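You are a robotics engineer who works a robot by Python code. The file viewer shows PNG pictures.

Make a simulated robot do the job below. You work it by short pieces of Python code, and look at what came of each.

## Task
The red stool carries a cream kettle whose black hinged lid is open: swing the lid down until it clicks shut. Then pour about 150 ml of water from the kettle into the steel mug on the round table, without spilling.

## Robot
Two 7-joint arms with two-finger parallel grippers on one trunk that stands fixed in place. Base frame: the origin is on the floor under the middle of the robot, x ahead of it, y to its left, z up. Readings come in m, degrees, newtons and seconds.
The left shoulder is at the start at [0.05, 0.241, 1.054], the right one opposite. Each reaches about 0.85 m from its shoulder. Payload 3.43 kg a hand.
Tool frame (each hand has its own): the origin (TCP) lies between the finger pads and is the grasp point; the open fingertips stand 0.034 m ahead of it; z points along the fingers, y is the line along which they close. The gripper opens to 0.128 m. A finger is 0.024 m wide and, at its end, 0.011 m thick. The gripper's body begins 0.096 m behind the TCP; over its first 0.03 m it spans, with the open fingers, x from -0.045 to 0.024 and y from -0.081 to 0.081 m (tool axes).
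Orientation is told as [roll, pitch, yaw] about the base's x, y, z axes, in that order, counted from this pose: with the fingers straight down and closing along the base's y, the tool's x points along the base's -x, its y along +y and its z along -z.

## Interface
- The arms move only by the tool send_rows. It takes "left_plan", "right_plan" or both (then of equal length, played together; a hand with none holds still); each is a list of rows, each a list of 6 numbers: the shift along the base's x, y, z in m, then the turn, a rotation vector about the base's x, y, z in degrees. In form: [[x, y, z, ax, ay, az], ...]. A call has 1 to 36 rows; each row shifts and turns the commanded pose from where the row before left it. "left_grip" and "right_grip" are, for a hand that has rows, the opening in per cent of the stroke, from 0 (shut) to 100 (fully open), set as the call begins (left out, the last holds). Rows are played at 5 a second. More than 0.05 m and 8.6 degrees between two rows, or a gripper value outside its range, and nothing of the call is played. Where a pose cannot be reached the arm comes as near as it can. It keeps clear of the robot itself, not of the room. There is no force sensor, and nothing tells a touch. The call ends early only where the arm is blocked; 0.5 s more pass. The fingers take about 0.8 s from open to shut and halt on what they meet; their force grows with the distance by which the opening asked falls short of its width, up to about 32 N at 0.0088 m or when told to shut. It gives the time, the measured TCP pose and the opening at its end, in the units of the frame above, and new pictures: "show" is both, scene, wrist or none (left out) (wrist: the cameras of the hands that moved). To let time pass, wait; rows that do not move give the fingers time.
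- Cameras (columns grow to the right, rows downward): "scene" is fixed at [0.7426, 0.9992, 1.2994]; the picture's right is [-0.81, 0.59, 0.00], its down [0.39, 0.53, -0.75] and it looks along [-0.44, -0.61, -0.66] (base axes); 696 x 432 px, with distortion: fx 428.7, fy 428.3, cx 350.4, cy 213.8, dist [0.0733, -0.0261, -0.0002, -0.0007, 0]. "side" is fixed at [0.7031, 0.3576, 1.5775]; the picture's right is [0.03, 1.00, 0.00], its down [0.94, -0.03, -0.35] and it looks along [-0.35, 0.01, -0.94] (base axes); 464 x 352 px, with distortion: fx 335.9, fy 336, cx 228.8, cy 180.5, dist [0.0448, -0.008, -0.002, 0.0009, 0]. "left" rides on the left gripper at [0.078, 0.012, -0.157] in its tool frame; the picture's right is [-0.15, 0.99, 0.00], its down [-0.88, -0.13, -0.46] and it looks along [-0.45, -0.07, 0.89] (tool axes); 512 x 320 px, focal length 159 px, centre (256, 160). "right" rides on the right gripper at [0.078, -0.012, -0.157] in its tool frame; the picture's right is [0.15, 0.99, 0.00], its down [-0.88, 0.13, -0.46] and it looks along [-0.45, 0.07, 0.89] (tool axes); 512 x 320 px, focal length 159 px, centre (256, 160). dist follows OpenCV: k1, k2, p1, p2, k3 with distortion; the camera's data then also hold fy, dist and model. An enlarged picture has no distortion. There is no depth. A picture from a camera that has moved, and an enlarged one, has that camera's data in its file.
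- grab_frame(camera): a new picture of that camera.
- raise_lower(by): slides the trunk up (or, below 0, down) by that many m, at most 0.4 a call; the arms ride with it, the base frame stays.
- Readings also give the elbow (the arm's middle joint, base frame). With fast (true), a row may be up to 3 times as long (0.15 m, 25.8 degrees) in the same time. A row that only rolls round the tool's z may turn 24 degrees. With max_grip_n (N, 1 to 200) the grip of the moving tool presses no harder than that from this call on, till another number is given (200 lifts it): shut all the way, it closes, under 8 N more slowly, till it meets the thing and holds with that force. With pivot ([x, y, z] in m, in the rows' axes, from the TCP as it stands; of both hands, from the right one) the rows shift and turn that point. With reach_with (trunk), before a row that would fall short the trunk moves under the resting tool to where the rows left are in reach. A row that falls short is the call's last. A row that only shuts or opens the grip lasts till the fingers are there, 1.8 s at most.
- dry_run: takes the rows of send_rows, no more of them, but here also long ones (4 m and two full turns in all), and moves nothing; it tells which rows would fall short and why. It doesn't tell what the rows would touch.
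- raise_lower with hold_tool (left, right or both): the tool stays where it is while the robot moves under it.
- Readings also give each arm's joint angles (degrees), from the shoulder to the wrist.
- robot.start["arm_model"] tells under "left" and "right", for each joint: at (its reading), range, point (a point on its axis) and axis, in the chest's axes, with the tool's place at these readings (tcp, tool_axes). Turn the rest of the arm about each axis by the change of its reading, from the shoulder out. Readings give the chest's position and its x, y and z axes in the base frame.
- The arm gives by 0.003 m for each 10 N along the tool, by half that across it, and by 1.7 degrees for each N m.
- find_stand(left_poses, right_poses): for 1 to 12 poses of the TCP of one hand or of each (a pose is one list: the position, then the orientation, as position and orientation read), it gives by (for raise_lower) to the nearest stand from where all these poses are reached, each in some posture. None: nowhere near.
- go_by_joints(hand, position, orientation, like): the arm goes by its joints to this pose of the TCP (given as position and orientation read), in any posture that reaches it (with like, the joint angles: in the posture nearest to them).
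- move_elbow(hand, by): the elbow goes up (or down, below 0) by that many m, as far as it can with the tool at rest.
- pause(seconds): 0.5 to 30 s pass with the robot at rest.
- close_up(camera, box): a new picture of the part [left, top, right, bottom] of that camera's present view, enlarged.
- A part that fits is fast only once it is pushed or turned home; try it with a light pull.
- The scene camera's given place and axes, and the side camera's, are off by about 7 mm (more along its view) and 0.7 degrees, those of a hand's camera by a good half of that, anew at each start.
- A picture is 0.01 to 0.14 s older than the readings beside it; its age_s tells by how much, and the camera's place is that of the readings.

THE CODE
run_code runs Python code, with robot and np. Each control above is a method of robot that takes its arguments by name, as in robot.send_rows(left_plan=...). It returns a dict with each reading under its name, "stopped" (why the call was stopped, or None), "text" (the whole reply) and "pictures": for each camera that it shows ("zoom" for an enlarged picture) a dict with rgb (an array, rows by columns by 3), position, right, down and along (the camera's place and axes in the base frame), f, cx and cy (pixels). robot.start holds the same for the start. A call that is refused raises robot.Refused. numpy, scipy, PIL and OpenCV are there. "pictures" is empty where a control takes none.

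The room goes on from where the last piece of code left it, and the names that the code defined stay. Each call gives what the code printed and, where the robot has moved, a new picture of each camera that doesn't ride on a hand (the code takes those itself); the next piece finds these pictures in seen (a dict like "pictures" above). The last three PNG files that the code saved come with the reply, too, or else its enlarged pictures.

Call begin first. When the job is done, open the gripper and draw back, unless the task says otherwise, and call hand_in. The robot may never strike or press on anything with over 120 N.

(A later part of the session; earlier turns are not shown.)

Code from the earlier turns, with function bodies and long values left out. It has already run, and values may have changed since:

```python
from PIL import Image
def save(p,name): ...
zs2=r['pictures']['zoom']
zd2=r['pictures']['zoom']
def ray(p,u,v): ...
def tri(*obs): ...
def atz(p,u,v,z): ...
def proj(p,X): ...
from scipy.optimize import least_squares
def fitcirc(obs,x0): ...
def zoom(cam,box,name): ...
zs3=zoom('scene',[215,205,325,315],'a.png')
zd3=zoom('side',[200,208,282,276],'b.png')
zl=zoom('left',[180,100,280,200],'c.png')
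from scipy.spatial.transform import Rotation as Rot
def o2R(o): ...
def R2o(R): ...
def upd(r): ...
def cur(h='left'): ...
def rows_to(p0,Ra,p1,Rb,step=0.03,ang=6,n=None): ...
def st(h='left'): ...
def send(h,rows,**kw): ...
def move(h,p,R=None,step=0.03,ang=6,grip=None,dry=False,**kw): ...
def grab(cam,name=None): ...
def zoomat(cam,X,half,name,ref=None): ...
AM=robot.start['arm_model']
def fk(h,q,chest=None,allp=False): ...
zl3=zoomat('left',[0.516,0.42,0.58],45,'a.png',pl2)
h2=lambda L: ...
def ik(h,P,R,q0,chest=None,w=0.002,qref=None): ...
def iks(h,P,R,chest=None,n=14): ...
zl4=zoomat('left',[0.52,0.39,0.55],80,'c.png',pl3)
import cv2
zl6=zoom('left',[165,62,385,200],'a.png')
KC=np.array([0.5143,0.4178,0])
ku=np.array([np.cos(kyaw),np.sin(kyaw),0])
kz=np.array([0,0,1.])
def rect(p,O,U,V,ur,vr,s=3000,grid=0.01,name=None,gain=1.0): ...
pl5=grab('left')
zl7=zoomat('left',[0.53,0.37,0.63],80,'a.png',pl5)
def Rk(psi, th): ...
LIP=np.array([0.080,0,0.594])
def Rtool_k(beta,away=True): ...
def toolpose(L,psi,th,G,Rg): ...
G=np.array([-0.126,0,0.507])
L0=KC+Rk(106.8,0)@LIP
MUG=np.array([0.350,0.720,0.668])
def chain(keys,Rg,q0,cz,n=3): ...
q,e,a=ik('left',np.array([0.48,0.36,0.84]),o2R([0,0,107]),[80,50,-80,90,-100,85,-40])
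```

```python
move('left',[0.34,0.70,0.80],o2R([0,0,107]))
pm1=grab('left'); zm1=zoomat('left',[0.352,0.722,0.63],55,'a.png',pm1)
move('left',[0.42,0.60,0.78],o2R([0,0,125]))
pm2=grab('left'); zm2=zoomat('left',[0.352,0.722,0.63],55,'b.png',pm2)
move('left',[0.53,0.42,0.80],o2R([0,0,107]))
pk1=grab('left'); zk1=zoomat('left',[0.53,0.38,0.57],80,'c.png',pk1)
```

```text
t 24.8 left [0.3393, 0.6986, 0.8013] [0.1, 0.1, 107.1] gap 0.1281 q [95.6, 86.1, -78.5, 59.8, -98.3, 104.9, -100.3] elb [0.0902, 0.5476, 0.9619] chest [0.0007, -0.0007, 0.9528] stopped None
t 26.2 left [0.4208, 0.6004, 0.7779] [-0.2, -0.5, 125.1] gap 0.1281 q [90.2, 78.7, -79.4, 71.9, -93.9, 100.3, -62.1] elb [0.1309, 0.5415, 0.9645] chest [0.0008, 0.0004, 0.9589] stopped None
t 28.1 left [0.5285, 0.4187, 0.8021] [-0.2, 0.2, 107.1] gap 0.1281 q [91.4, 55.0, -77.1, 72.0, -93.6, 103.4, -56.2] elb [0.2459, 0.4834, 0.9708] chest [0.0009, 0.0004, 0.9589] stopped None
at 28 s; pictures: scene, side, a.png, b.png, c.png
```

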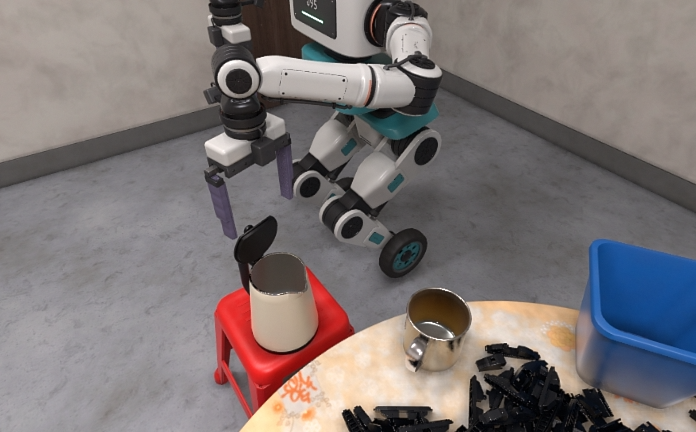

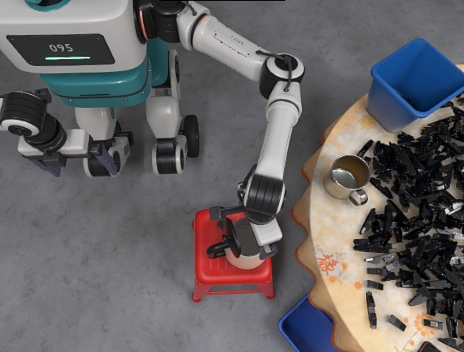

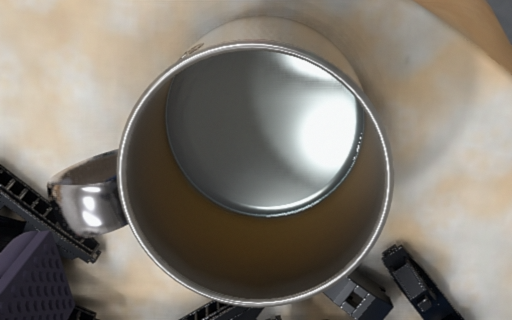

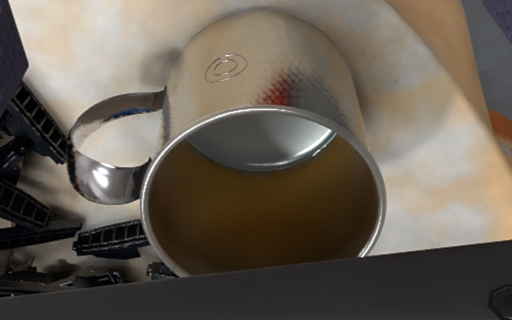

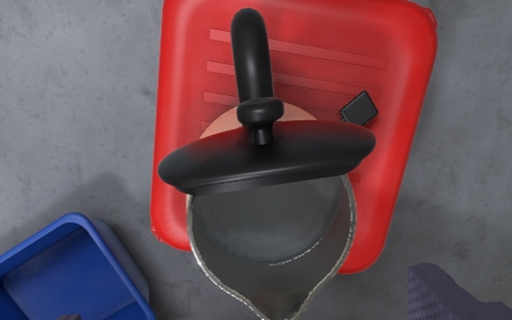

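```python
def big(p,name,s=2,gain=1.0,curves=()):
    a=np.clip(p['rgb'].astype(float)*gain,0,255).astype(np.uint8)
    a=cv2.resize(a,None,fx=s,fy=s,interpolation=cv2.INTER_CUBIC)
    for X,c in curves:
        for u,v in proj(p,X): cv2.circle(a,(int(round((u+.5)*s-.5)),int(round((v+.5)*s-.5))),1,c,-1)
    Image.fromarray(a).save(name)
big(zm1,'a.png',2,1.3); big(zs2,'b.png',2,1.2); big(zd2,'c.png',2,1.3)
```

```text
at 28 s; pictures: a.png, b.png, c.png
```

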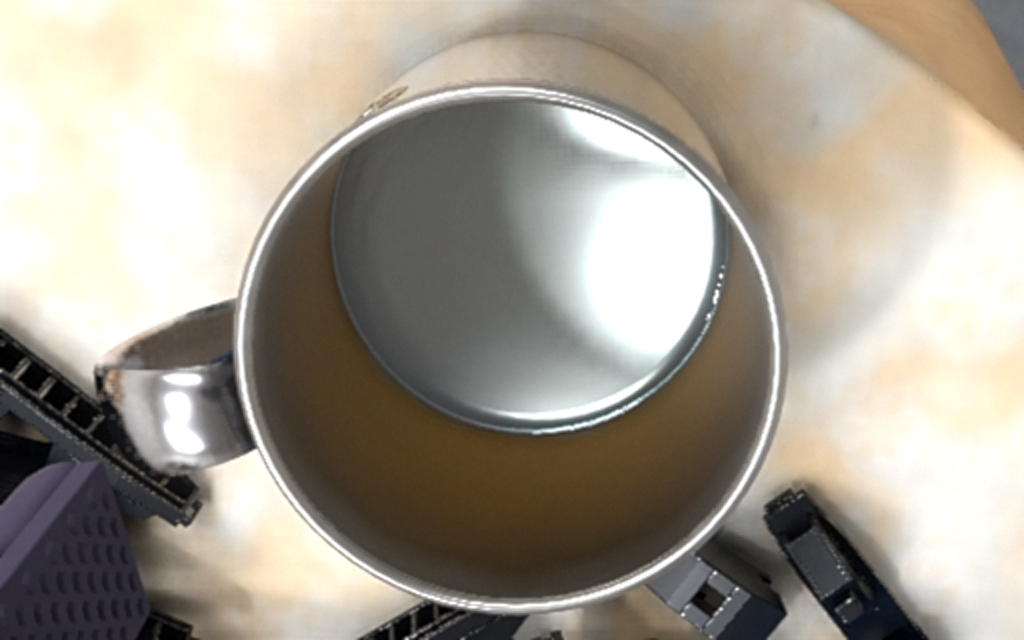

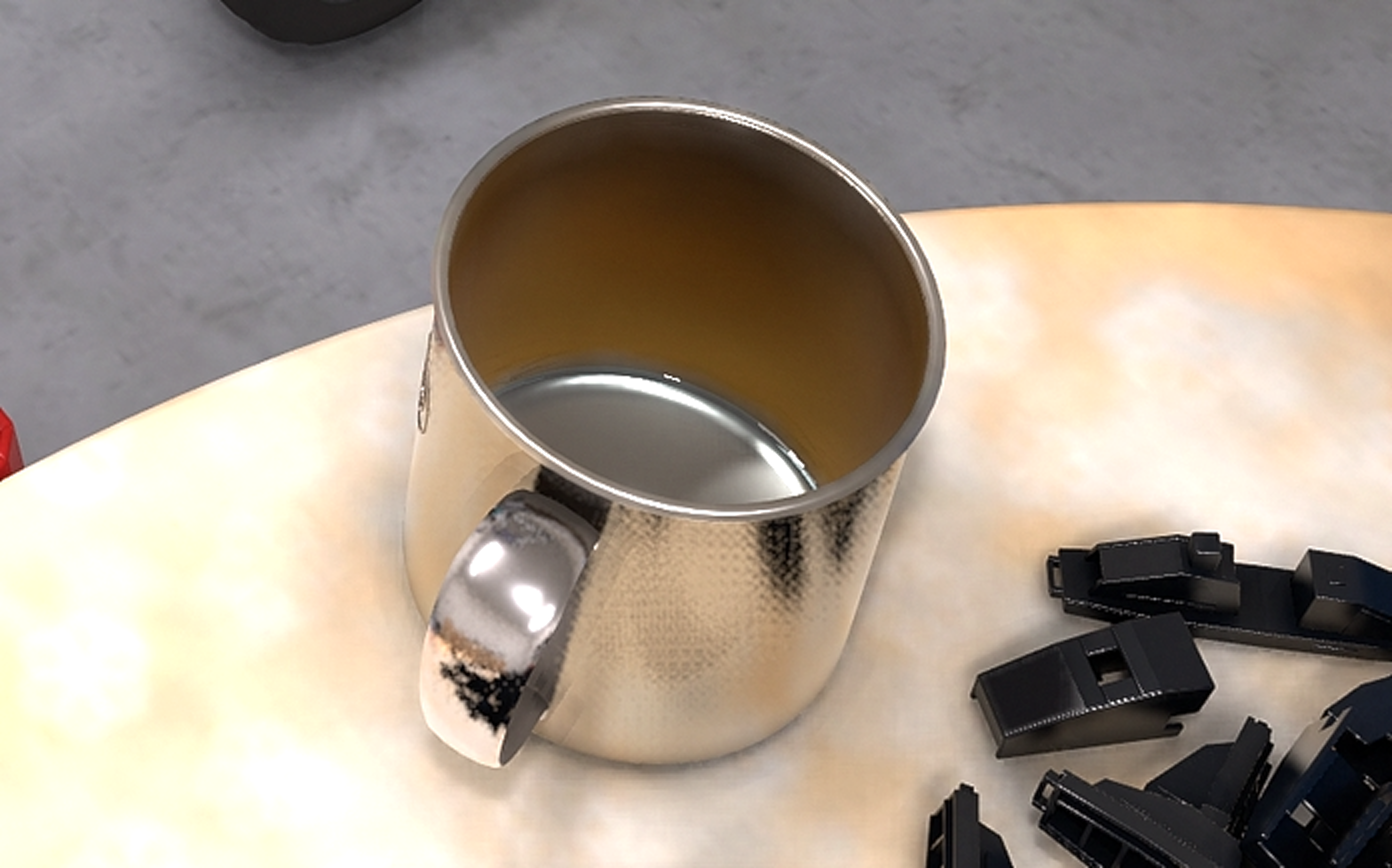

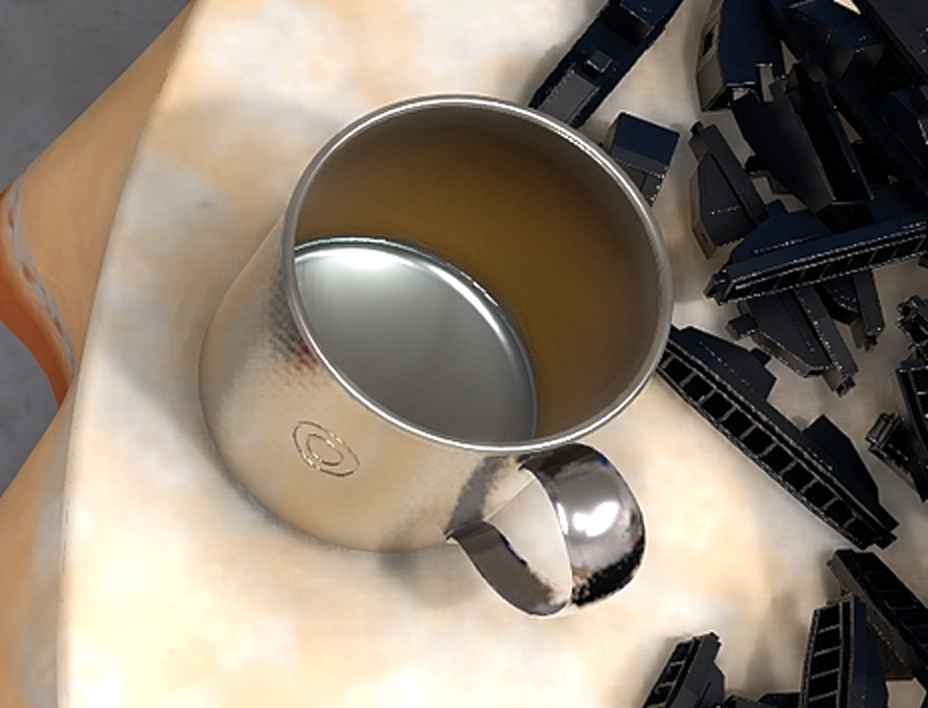

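```python
def corr(p,d):
    # d: 3 translation + 3 rotation (rad), camera axes
    B=np.c_[p['right'],p['down'],p['along']]; q=dict(p); q['position']=np.array(p['position'])+B@d[:3]
    B2=B@Rot.from_rotvec(d[3:]).as_matrix(); q['right'],q['down'],q['along']=B2.T; return q
circ={
'mrim':[('left',zm1,h2([(233,350),(270,210),(360,120),(510,83),(640,112),(740,205),(789,355),(740,510),(640,585),(515,614),(380,578),(280,490)])),
        ('left',zm2,[(140,208),(165,145),(260,104),(345,128),(386,205),(165,263),(368,255)]),
        ('scene',zs2,h2([(433,270),(470,170),(560,112),(650,96),(790,130),(900,218),(946,340),(905,452),(740,521),(600,492),(490,412)])),
        ('side',zd2,h2([(282,245),(310,165),(380,108),(455,95),(570,124),(650,205),(673,300),(640,395),(510,452),(400,425),(310,345)]))],
'mring':[('left',zm1,h2([(331,230),(345,160),(350,320),(420,400),(540,436),(640,400),(705,325),(729,240)])),
         ('left',zm2,[(188,142),(215,162),(260,171),(305,161),(335,137)]),
         ('scene',zs2,h2([(510,378),(590,362),(680,374),(760,415),(812,470)])),
         ('side',zd2,h2([(300,243),(360,235),(430,250),(490,290),(528,350),(539,410)]))],
'mfoot':[('left',zm1,h2([(400,78),(460,43),(530,32),(620,55),(690,110),(720,165)])),
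         ('left',zm2,[(185,45),(220,16),(262,7),(305,20),(340,52)]),
         ('scene',zs2,h2([(404,550),(420,612),(570,750),(660,765),(750,745),(820,690)])),
         ('side',zd2,h2([(199,385),(215,450),(270,515),(340,546),(400,550)]))],
'krim':[('left',zl3,h2([(198,290),(225,165),(300,58),(260,478),(370,587),(500,620),(620,592),(715,520)])),('side',zd3,h2([(400,142),(470,95),(540,85),(470,487),(550,503),(650,478),(705,430)])),('left',zl,h2([(424,385),(440,335),(490,298),(450,455),(535,492),(610,470)])),('scene',zs3,[(266,280),(290,225),(385,185),(455,205),(290,332),(350,355)]),
        ('left',zl4,[(240,183),(280,157),(335,144),(235,247),(280,260),(330,252)]),('left',zk1,[(187,215),(193,255),(215,285),(357,215),(350,250),(335,275)]),('left',zl7,[(262,73),(310,48),(370,39),(255,124),(300,127),(350,117)])],
'kwat':[('left',zl3,h2([(266,240),(290,130),(275,335),(350,470),(450,533),(540,550),(650,525),(720,465),(782,260)])),('side',zd3,h2([(400,183),(450,162),(515,153),(600,172),(680,225),(725,285)])),('left',zl,h2([(470,345),(520,382),(570,393),(620,382)])),('left',zk1,[(283,263),(312,248),(332,222),(240,260),(210,238)])]}
pts={'spout':[('scene',zs3,487,339),('side',zd3,404,98),('left',zl3,430,66),('left',zl,337,171),('left',zl4,437,189),('left',zl7,466,68)],
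'switch':[('left',zl3,97,14),('left',zl,211,95),('left',zl6,194,41),('left',zk1,360,109)],
'knob':[('side',zd3,145,160),('left',zl3,30,282),('left',zl,187,268),('scene',zs3,262,94),('left',zl7,226,241),('left',zk1,261,111)],
'logo':[('side',zd2,162.5,223.5),('scene',zs2,212,192),('left',zm2,226,68),('left',zm1,193,50)]}
c0={'mrim':[.352,.722,.67,.054],'mring':[.352,.722,.57,.05],'mfoot':[.352,.722,.56,.05],'krim':[.514,.418,.6,.06],'kwat':[.514,.418,.456,.07]}
p0={'spout':[.491,.495,.6],'switch':[.44,.337,.43],'knob':[.534,.347,.68],'logo':[.38,.68,.62]}
cams=['left','scene','side']
def unpack(x):
    D={c:x[6*i:6*i+6] for i,c in enumerate(cams)}; i=18; C={};Pp={}
    for k in c0: C[k]=x[i:i+4]; i+=4
    for k in p0: Pp[k]=x[i:i+3]; i+=3
    return D,C,Pp
def resid(x,verbose=False):
    D,C,Pp=unpack(x); out=[]
    for k,L in circ.items():
        for c,p,uv in L:
            q=corr(p,D[c]); e=[]
            for u,v in uv:
                o,d=ray(q,u,v); X=o+d*(C[k][2]-o[2])/d[2]; n=np.r_[X[:2]-C[k][:2],0]; r=np.linalg.norm(n); n/=r
                t=np.cross([0,0,1],n); m=np.cross(t,d); m/=np.linalg.norm(m)
                e.append((r-C[k][3])*abs(m@n))
            out+=list(np.array(e)/0.0008)
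            if verbose: print(k,c,(np.array(e)*1000).round(1))
    for k,L in pts.items():
        for c,p,u,v in L:
            o,d=ray(corr(p,D[c]),u,v); e=np.cross(d,Pp[k]-o); out+=list(e/0.001)
            if verbose: print(k,c,round(np.linalg.norm(e)*1000,1))
    for k in('mring','mfoot'): out+=list((C[k][:2]-C['mrim'][:2])/0.0003)
    out+=list((C['kwat'][:2]-C['krim'][:2])/0.0003)
    for c,s in zip(cams,(.55,1,1)): out+=list(D[c][:3]/(0.005*s))+list(D[c][3:]/np.radians(0.5*s))
    return np.array(out)
x0=np.r_[np.zeros(18),np.concatenate(list(c0.values())),np.concatenate(list(p0.values()))]
sol=least_squares(resid,x0,loss='soft_l1',x_scale=0.01); DD,CC,PP=unpack(sol.x); resid(sol.x,True)
for c in cams: print(c,(DD[c][:3]*1000).round(1),np.degrees(DD[c][3:]).round(2))
for k in CC: print(k,CC[k].round(4))
for k in PP: print(k,PP[k].round(4))
```

```text
mrim left [ 0.3 -0.  -0.1 -0.6  0.2 -0.3  0.2  1.  -0.2  0.1 -0.1  0.2]
mrim left [-0.  -0.2  0.4  0.3 -0.3  0.   0.3]
mrim scene [-0.1  0.2 -0.2  0.1 -0.2 -0.2  0.2  0.5  0.3 -0.2 -0.4]
mrim side [ 0.4 -0.2 -0.1 -0.7  0.2  0.  -0.4  0.5 -0.2 -0.6  0.2]
mring left [ 0.1  0.1  0.2 -0.   0.3 -0.8 -0.9  0.3]
mring left [ 0.   0.  -0.5 -0.1  0. ]
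mring scene [ 0.3 -0.2  0.1  0.3  0.1]
mring side [ 0.  -0.3  0.1  0.4 -0.  -0. ]
mfoot left [ 0.1  0.1 -0.1 -0.2  0.5  0.5]
mfoot left [-0.6  0.5  1.  -0.6 -0.8]
mfoot scene [ 0.3 -0.1  0.1 -0.  -0.2  0.1]
mfoot side [-0.2  0.3  0.4 -0.3 -0.7]
krim left [ 0.3 -0.1 -0.1 -1.   0.3  0.1 -0.3  0.1]
krim side [-1.   0.1 -0.5 -0.4 -0.1  0.1 -0.6]
krim left [-0.7 -0.2  0.7  0.8 -0.1 -0.6]
krim scene [-0.6  0.1  0.3 -0.8  0.2  0.3]
krim left [-0.1  1.3  1.6 -2.4 -0.1  0.1]
krim left [-0.   1.   1.2  0.1  0.1  0.6]
krim left [-1.7  0.9  0.3  1.4  2.2  1.4]
kwat left [-0.2  0.1  0.2  0.6  0.   0.4  1.2 -0.2 -3.3]
kwat side [ 0.5  0.2  0.1 -0.7 -0.3  0.6]
kwat left [ 0.8 -0.9 -0.3  0.6]
kwat left [ 0.5  0.1 -0.9 -0.4 -1.4]
spout scene 0.6
spout side 0.5
spout left 0.8
spout left 2.1
spout left 1.5
spout left 0.7
switch left 1.1
switch left 0.6
switch left 0.4
switch left 1.3
knob side 1.0
knob left 1.2
knob left 0.2
knob scene 0.9
knob left 0.8
knob left 1.0
logo side 0.7
logo scene 1.0
logo left 1.1
logo left 4.4
left [0.7 0.3 3.6] [ 0.25 -0.23  0.22]
scene [-2.6  1.   7.2] [-0.2  -0.06 -0.29]
side [-2.7 -2.8 -2. ] [-0.11 -0.13  0.54]
mrim [0.3529 0.7196 0.6668 0.0557]
mring [0.353  0.7195 0.5673 0.0519]
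mfoot [0.3528 0.7195 0.5608 0.0529]
krim [0.514  0.4159 0.5937 0.0596]
kwat [0.5141 0.4148 0.4477 0.0729]
spout [0.4911 0.4929 0.5938]
switch [0.4381 0.3337 0.4216]
knob [0.5342 0.3448 0.6766]
logo [0.3901 0.6823 0.6215]
at 28 s; pictures: none, as the robot has not moved
```

```python
e1=zoom('scene',[412,312,462,344],'a.png'); 
e2=zoom('side',[328,162,364,190],'b.png'); 
move('left',[0.345,0.76,0.725],o2R([0,0,107]))
pm3=grab('left'); zm3=zoomat('left',[0.353,0.7195,0.567],42,'c.png',pm3); big(zm3,'c.png',2,1.0)
big(e1,'a.png',1,1.2); big(e2,'b.png',2,1.2)
```

```text
t 31.6 left [0.3459, 0.7613, 0.7236] [0.3, 0.1, 107.1] gap 0.1281 q [82.9, 74.4, -75.4, 29.3, -97.8, 92.4, -118.4] elb [0.1531, 0.533, 0.9499] chest [0.0009, 0.0004, 0.9589] stopped None
at 32 s; pictures: scene, side, c.png, a.png, b.png
```

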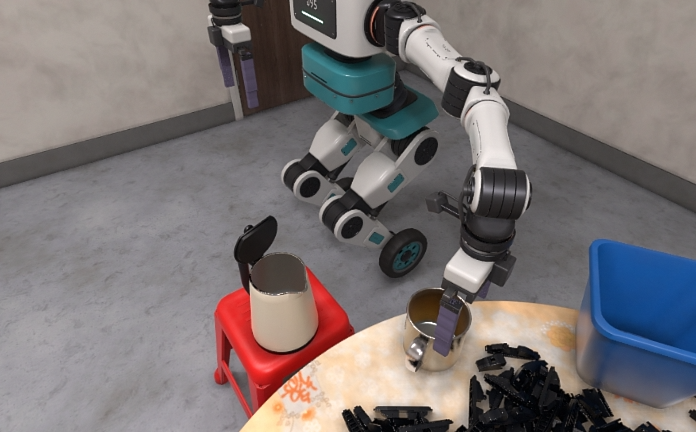

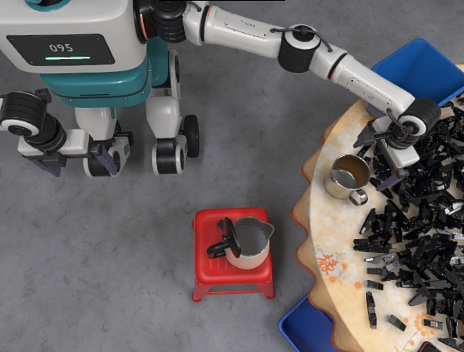

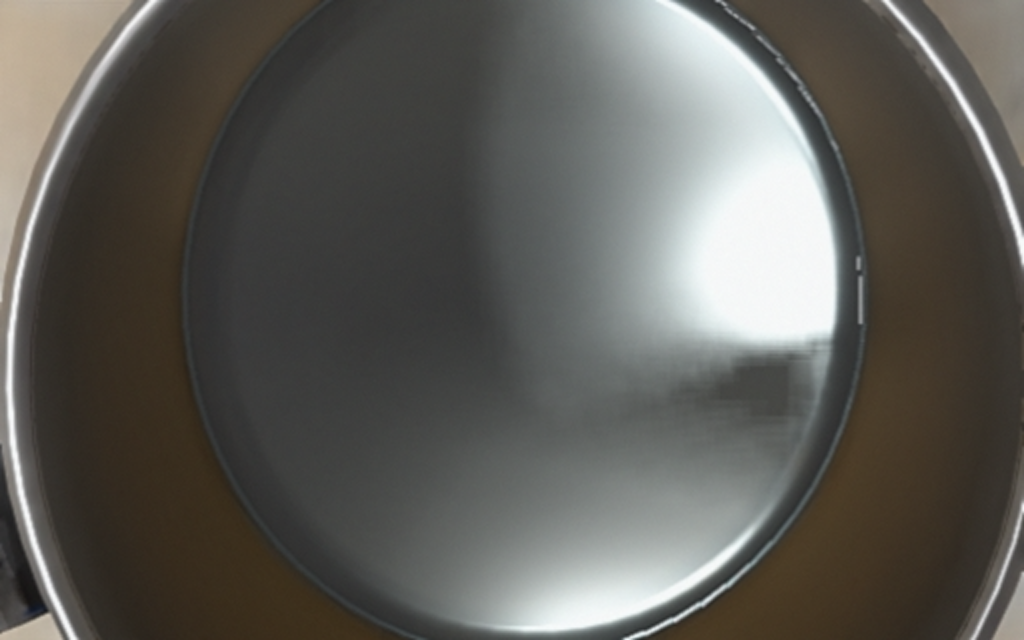

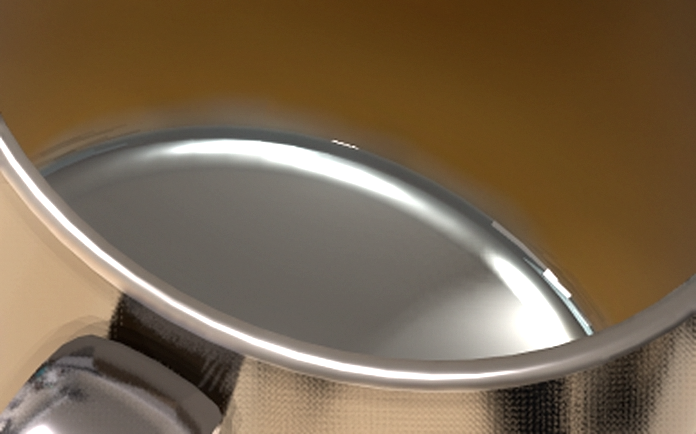

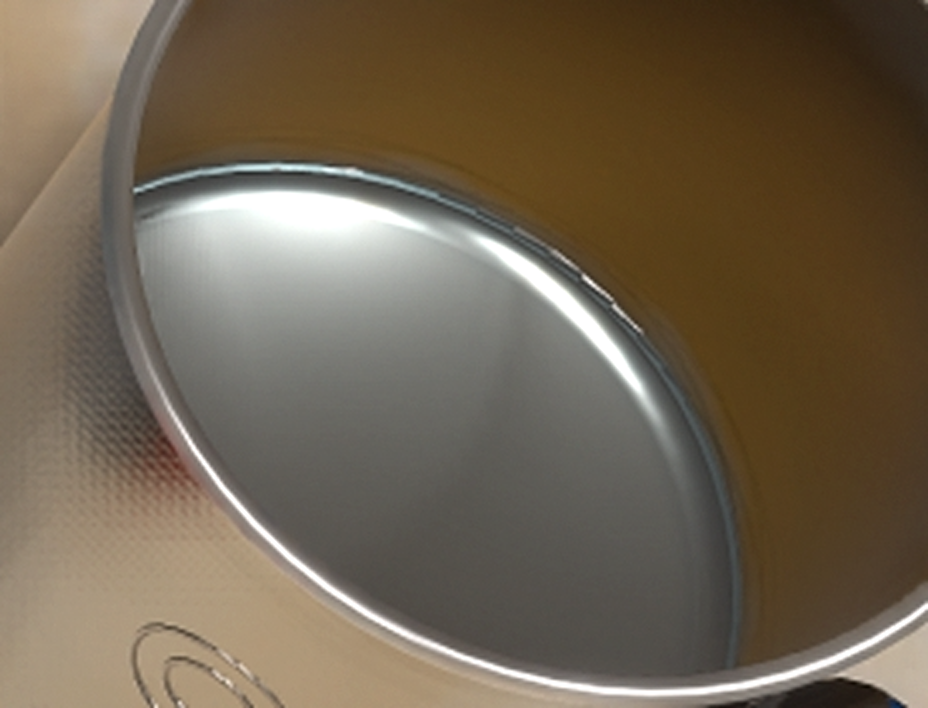

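```python
DD['right']=np.zeros(6)
def C(p,cam): return corr(p,DD[cam])
KC=np.array([0.514,0.4159,0]); PSI0=106.3; ku,kv,kz=Rk(PSI0,0).T
def K(u,z,v=0): return KC+u*ku+v*kv+z*kz
move('left',[0.36,0.70,0.82],o2R([0,0,107]))
move('left',K(-0.125,0.80),o2R([0,0,PSI0]),grip=0)
_=rect(C(zl7,'left'),KC,ku,kz,(-0.16,0.10),(0.54,0.72),name='a.png',gain=1.8,s=3500)
_=rect(C(zl6,'left'),KC,ku,kz,(-0.16,0.10),(0.37,0.63),name='b.png',gain=1.6,s=3500)
move('right',[0.36,0.10,0.66],o2R([0,-45,50]),dry=True)
```

```text
t 32.9 left [0.3596, 0.701, 0.8206] [-0.2, 0.1, 106.8] gap 0.1281 q [88.9, 81.2, -67.6, 54.5, -102.8, 106.9, -101.9] elb [0.1138, 0.5456, 0.9697] chest [-0.0002, -0.0005, 0.9657] stopped None
t 36.3 left [0.5485, 0.2951, 0.7987] [0.1, -0.2, 106.6] gap 0.0 q [87.2, 41.9, -72.4, 75.6, -96.2, 104.8, -40.9] elb [0.2946, 0.4314, 0.9609] chest [0.0004, 0.0002, 0.968] stopped None
every row is in reach
at 36 s; pictures: scene, side, a.png, b.png
```

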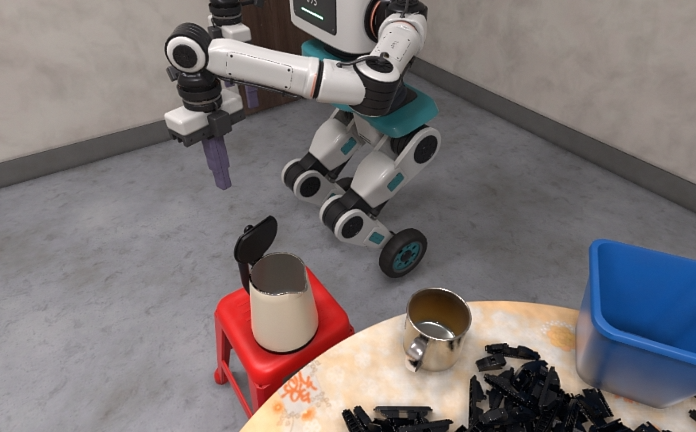

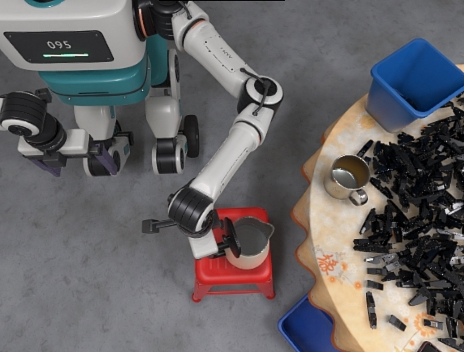

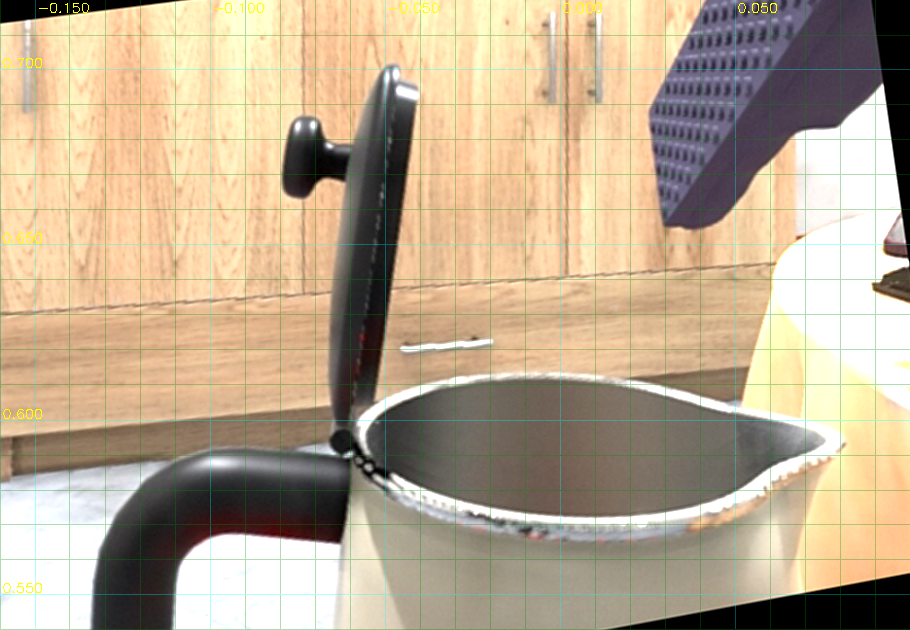

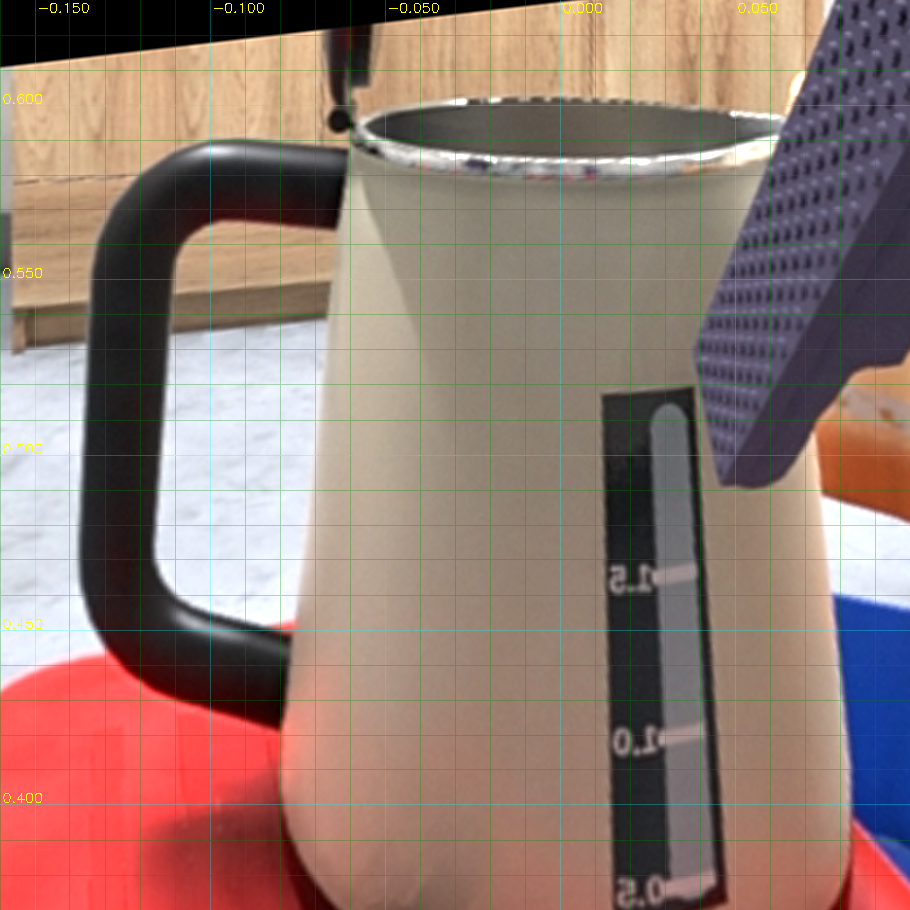

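```python
move('right',[0.37,0.13,0.66],o2R([0,-50,45]))
RL=o2R([0,0,PSI0])
move('left',K(-0.112,0.72+0.034),RL)
move('left',K(-0.112,0.668+0.034),RL,step=0.015)
pr=grab('right','a.png'); z=zoomat('right',K(-0.04,0.62),60,'b.png',pr)
pl=grab('left'); z=zoomat('left',K(-0.08,0.67),90,'c.png',pl)
```

```text
t 39.2 right [0.3725, 0.1294, 0.6573] [0.1, -50.1, 44.9] gap 0.1278 q [87.2, 4.0, -118.7, 118.7, -163.1, 63.5, -80.5] elb [0.3585, -0.2449, 0.9343] chest [0.0011, -0.0008, 0.96] stopped None
t 40.0 left [0.5466, 0.3091, 0.7549] [0.1, -0.3, 105.9] gap 0.0 q [82.9, 44.5, -72.9, 77.1, -97.8, 100.8, -42.9] elb [0.285, 0.4434, 0.9381] chest [0.001, -0.0009, 0.96] stopped None
t 41.1 left [0.5446, 0.3087, 0.701] [-0.2, 0.1, 106.6] gap 0.0 q [77.6, 45.1, -74.2, 78.2, -100.1, 94.7, -42.1] elb [0.2797, 0.4461, 0.9149] chest [0.0011, -0.0008, 0.96] stopped None
at 41 s; pictures: scene, side, a.png, b.png, c.png
```

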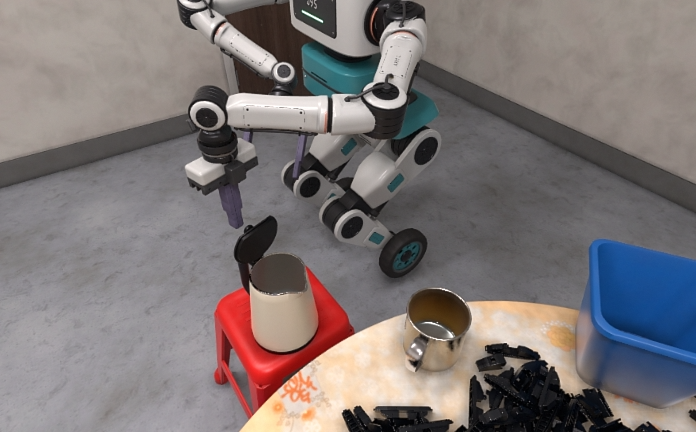

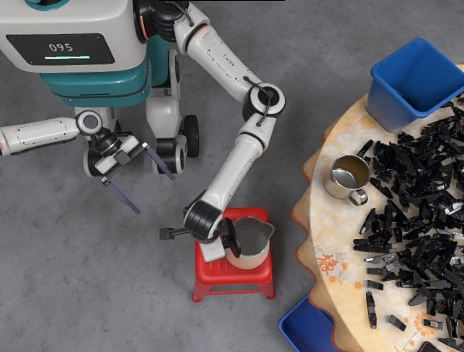

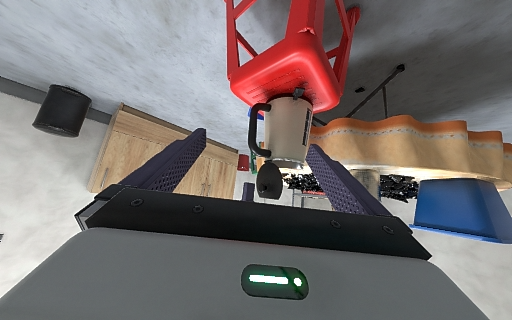

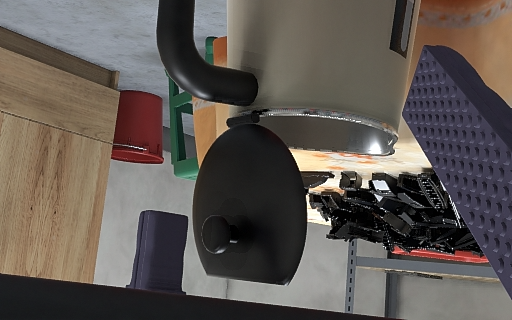

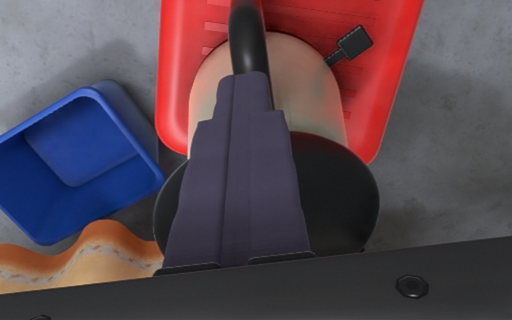

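```python
def tip_for(phi):
    a=np.radians(phi); r_,h_=0.0763,0.0284
    k_u=-0.062+r_*np.cos(a)-h_*np.sin(a); k_z=0.596+r_*np.sin(a)+h_*np.cos(a)
    f=np.clip(phi/30,0,1)
    return K(k_u-0.012*f,k_z-0.006*np.clip((phi-45)/37,0,1)+0.034)
def path(h,poses,**kw):
    p0,Ra=cur(h); rows=[]
    for p,R in poses:
        rows+=rows_to(p0,Ra,p,R,0.045,8); p0,Ra=np.array(p),R
    r=send(h,rows,**kw); st(h); return r
def flip(p,name,gain=1.3,s=2):
    a=np.clip(p['rgb'].astype(float)*gain,0,255).astype(np.uint8)[::-1,::-1]
    Image.fromarray(cv2.resize(np.ascontiguousarray(a),None,fx=s,fy=s,interpolation=cv2.INTER_CUBIC)).save(name)
pA=cur()[0]; pB=tip_for(82)
path('left',[(pA+(pB-pA)*s,RL) for s in(.33,.66,1)]+[(tip_for(p),RL) for p in np.arange(78,33,-4)])
z=zoomat('right',K(-0.03,0.62),55,'b.png'); flip(z,'b.png')
z=zoom('scene',[200,195,380,375],'a.png')
```

```text
t 44.4 left [0.5209, 0.3895, 0.6972] [0.3, 0.4, 106.0] gap 0.0 q [75.6, 55.5, -73.0, 79.0, -98.5, 93.2, -51.9] elb [0.2393, 0.4843, 0.9195] chest [0.0011, -0.0008, 0.96] stopped None
at 44 s; pictures: scene, side, b.png, a.png
```

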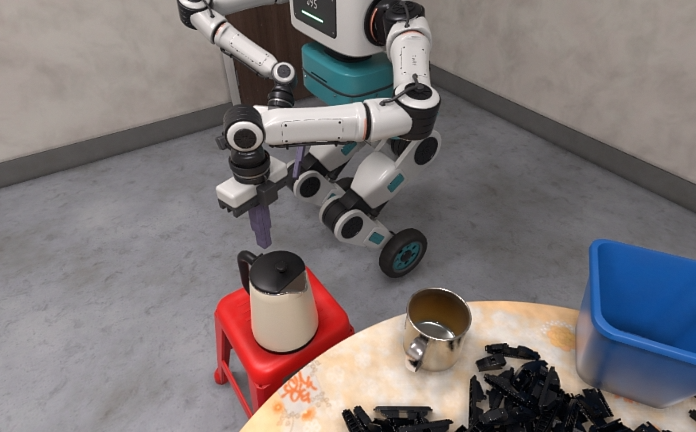

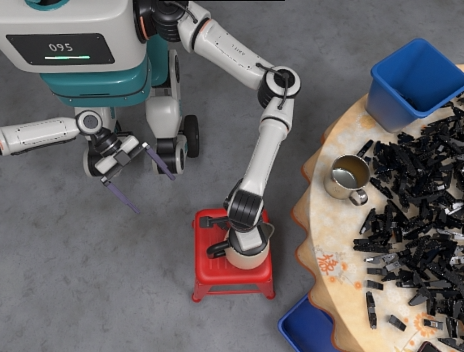

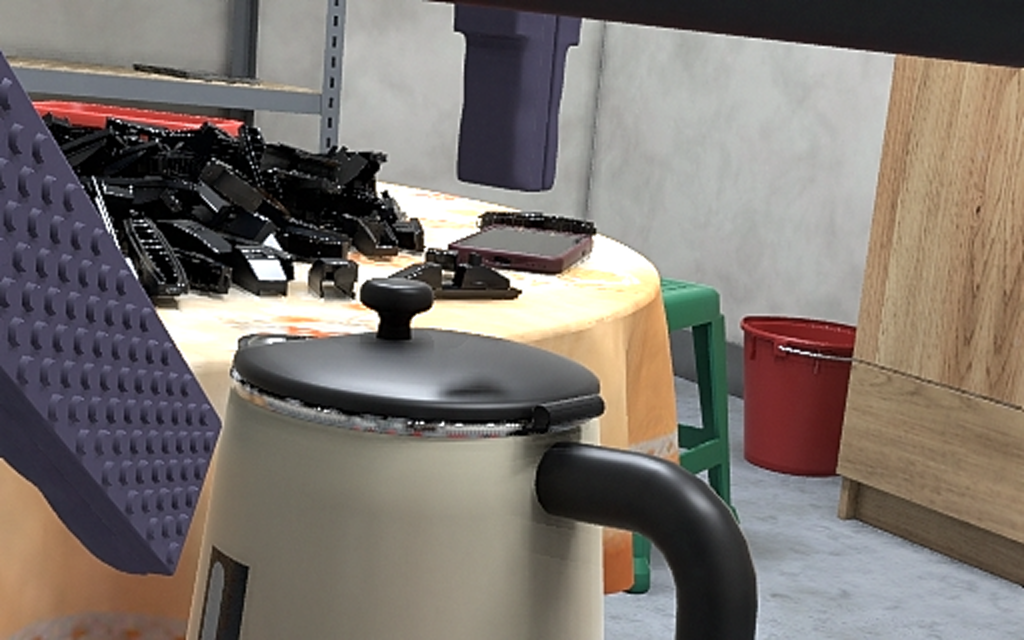

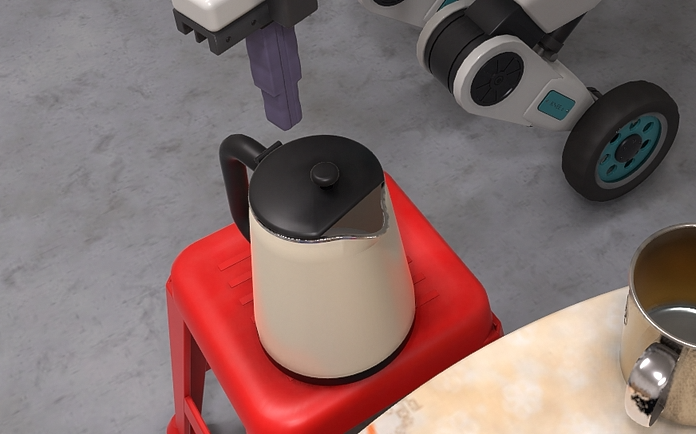

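```python
lidR0=zoomat('right',K(0.0,0.605),32,'b.png'); flip(lidR0,'b.png')
lidS0=zoom('scene',[240,240,320,300],'a.png')
print(tri((C(z,'scene'),325,173),(lidS0 if False else C(zoomat('right',K(-0.03,0.62),55,'x.png'),'right'),512-1-397/2,320-1-290/2)))
move('left',K(0.014,0.636+0.034),RL,step=0.015)
z2=zoomat('right',K(0.0,0.615),32,'c.png'); flip(z2,'c.png')
```

```text
(array([0.5079, 0.4281, 0.6204]), [0.0015, 0.0015])
t 45.7 left [0.5113, 0.4306, 0.6691] [-0.1, 0.2, 106.5] gap 0.0 q [71.7, 59.5, -72.0, 77.8, -99.4, 89.8, -56.7] elb [0.2146, 0.4995, 0.9068] chest [-0.0011, -0.0003, 0.9561] stopped None
at 46 s; pictures: scene, side, a.png, x.png, c.png
```

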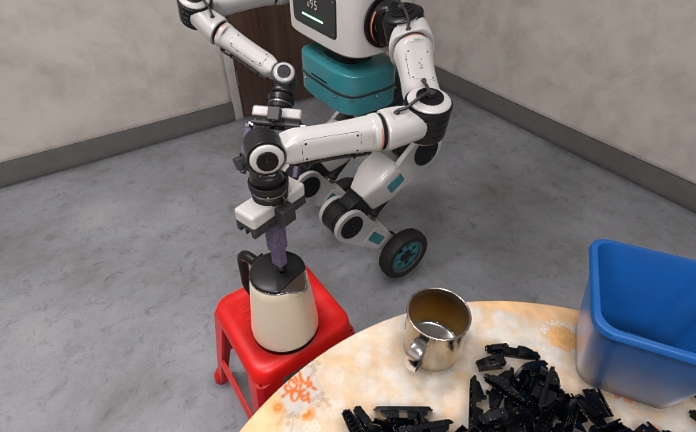

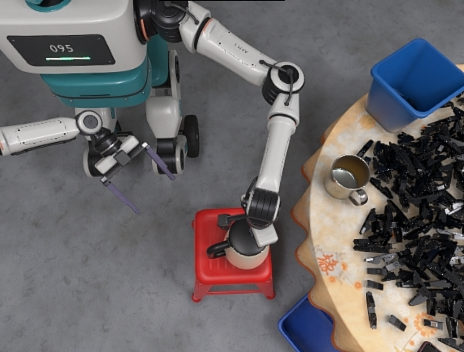

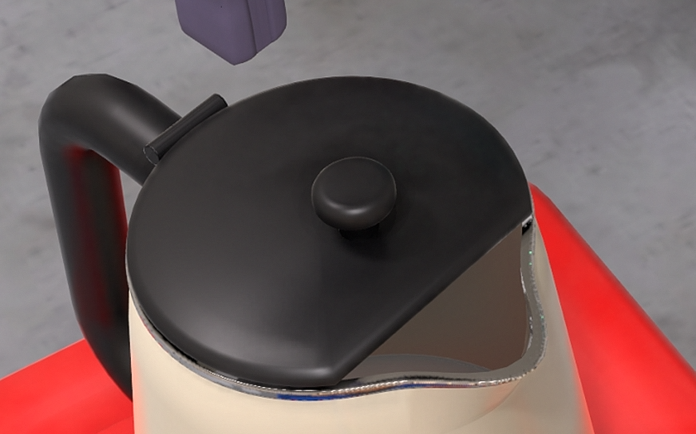

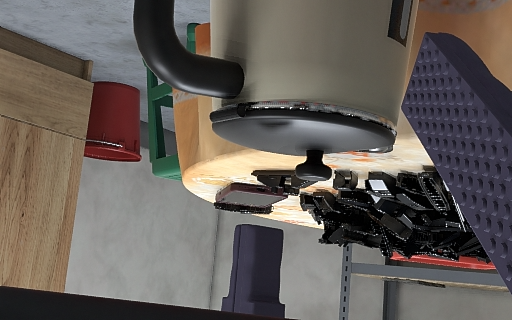

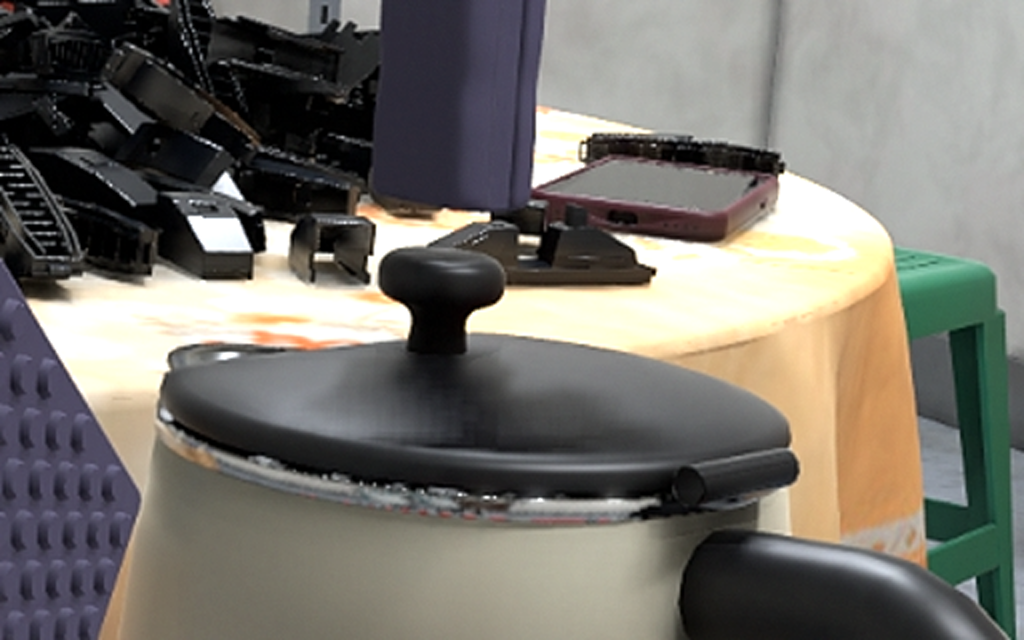

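```python
ims=[];ims2=[]
def snap():
    a=zoom('scene',[240,240,320,300],'x.png'); b=zoomat('right',K(0.0,0.615),32,'x.png')
    ims.append(a['rgb']); ims2.append(b['rgb'][::-1,::-1])
snap()
for zt in (0.626,0.622,0.619):
    move('left',K(0.015,zt+0.034,0.001),RL,step=0.004); snap()
def grid2(L,name,gain=1.4):
    L=list(L)
    while len(L)%2: L.append(np.zeros_like(L[0]))
    a=np.vstack([np.hstack(L[i:i+2]) for i in range(0,len(L),2)])
    Image.fromarray(np.clip(a*float(gain),0,255).astype(np.uint8)).save(name)
import os; os.remove('x.png')
grid2(ims,'a.png'); grid2(ims2,'b.png')
```

```text
t 46.7 left [0.5082, 0.4285, 0.6604] [0.1, -0.3, 106.5] gap 0.0 q [70.9, 59.3, -72.4, 78.0, -99.8, 89.2, -56.3] elb [0.2176, 0.4967, 0.9036] chest [-0.0011, -0.0003, 0.9561] stopped None
t 47.4 left [0.5089, 0.4293, 0.6604] [0.1, 0.0, 105.9] gap 0.0 q [70.7, 59.2, -72.3, 77.5, -99.6, 89.0, -57.2] elb [0.2176, 0.4967, 0.9036] chest [-0.0016, -0.0007, 0.9563] stopped None
t 48.2 left [0.5086, 0.4292, 0.6603] [-0.5, 0.0, 106.4] gap 0.0 q [70.4, 59.6, -72.2, 78.0, -99.9, 88.4, -56.5] elb [0.2157, 0.5006, 0.9073] chest [-0.0014, -0.0008, 0.9576] stopped None
at 48 s; pictures: scene, side, a.png, b.png
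```

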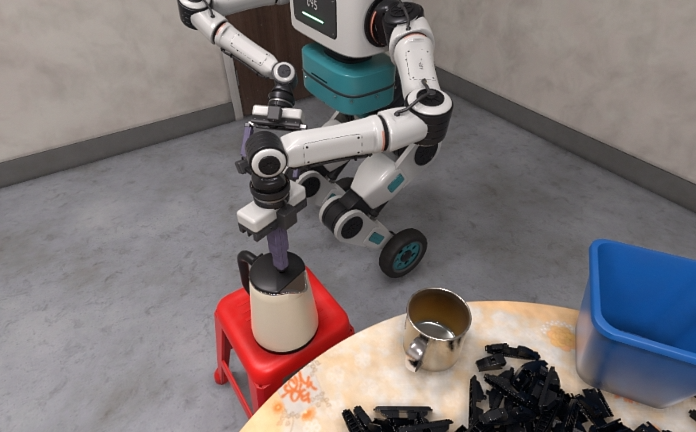

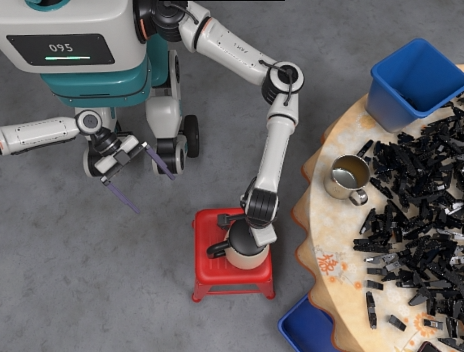

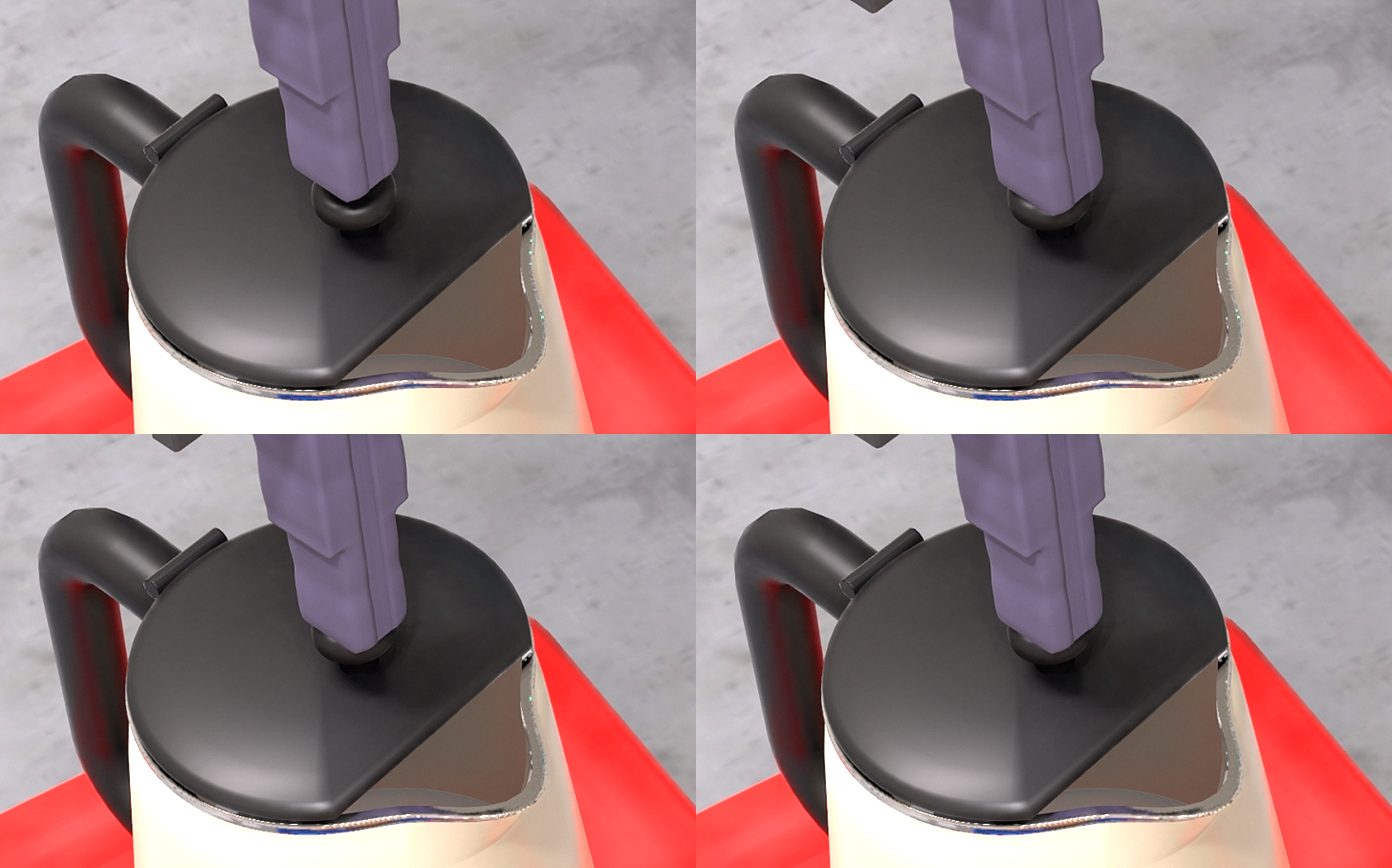

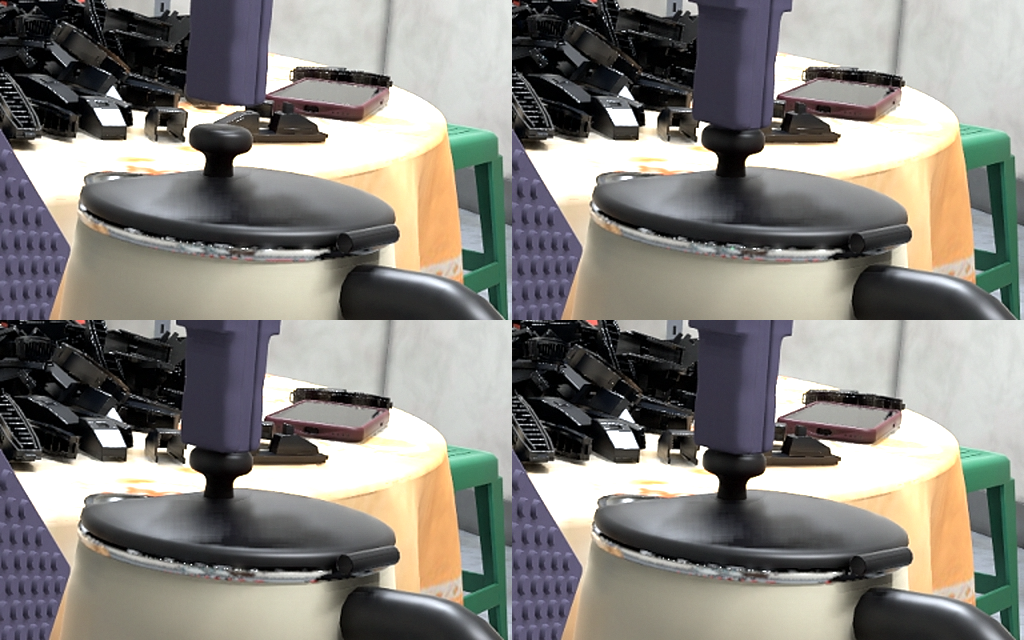

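```python
r=send('left',[[0,0,0.01,0,0,0]]*2); st()
move('left',K(0.015,0.70),RL)
lidS1=zoom('scene',[240,240,320,300],'a.png')
d=np.abs(lidS1['rgb'].astype(int)-lidS0['rgb']).astype(float)*4
Image.fromarray(np.vstack([np.clip(lidS1['rgb']*1.4,0,255),np.clip(d,0,255)]).astype(np.uint8)).save('a.png')
move('right',[0.36,0.33,0.60],o2R([0,-60,20]),dry=True)
move('right',[0.38,0.28,0.60],o2R([0,-60,30]),dry=True)
```

```text
t 49.0 left [0.5089, 0.4308, 0.6672] [-0.2, -0.3, 106.6] gap 0.0 q [71.4, 59.7, -71.9, 78.6, -99.9, 89.9, -56.1] elb [0.2171, 0.4989, 0.9088] chest [0.0012, -0.0005, 0.9577] stopped None
t 49.9 left [0.509, 0.4303, 0.7017] [0.0, 0.0, 106.6] gap 0.0 q [74.7, 59.9, -70.5, 78.7, -98.7, 94.5, -56.4] elb [0.2223, 0.499, 0.9204] chest [0.0012, -0.0005, 0.9578] stopped None
right hand would fall short: row 4, 5, 6, 7 (row 4: the arm would meet the robot's body; short by 0.022 m and 3.0 degrees; no clear posture reaches the last pose from here; with reach_with the robot looks for a place from which the rows are in reach)
right hand would fall short: row 4, 5, 6 (row 4: the arm would meet the robot's body; short by 0.011 m and 1.0 degrees; no clear posture reaches the last pose from here; it does with the tool turned by [7.0, 4.0, 13.0] degrees about the base axes; with reach_with the robot looks for a place from which the rows are in reach)
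at 50 s; pictures: scene, side, a.png
```

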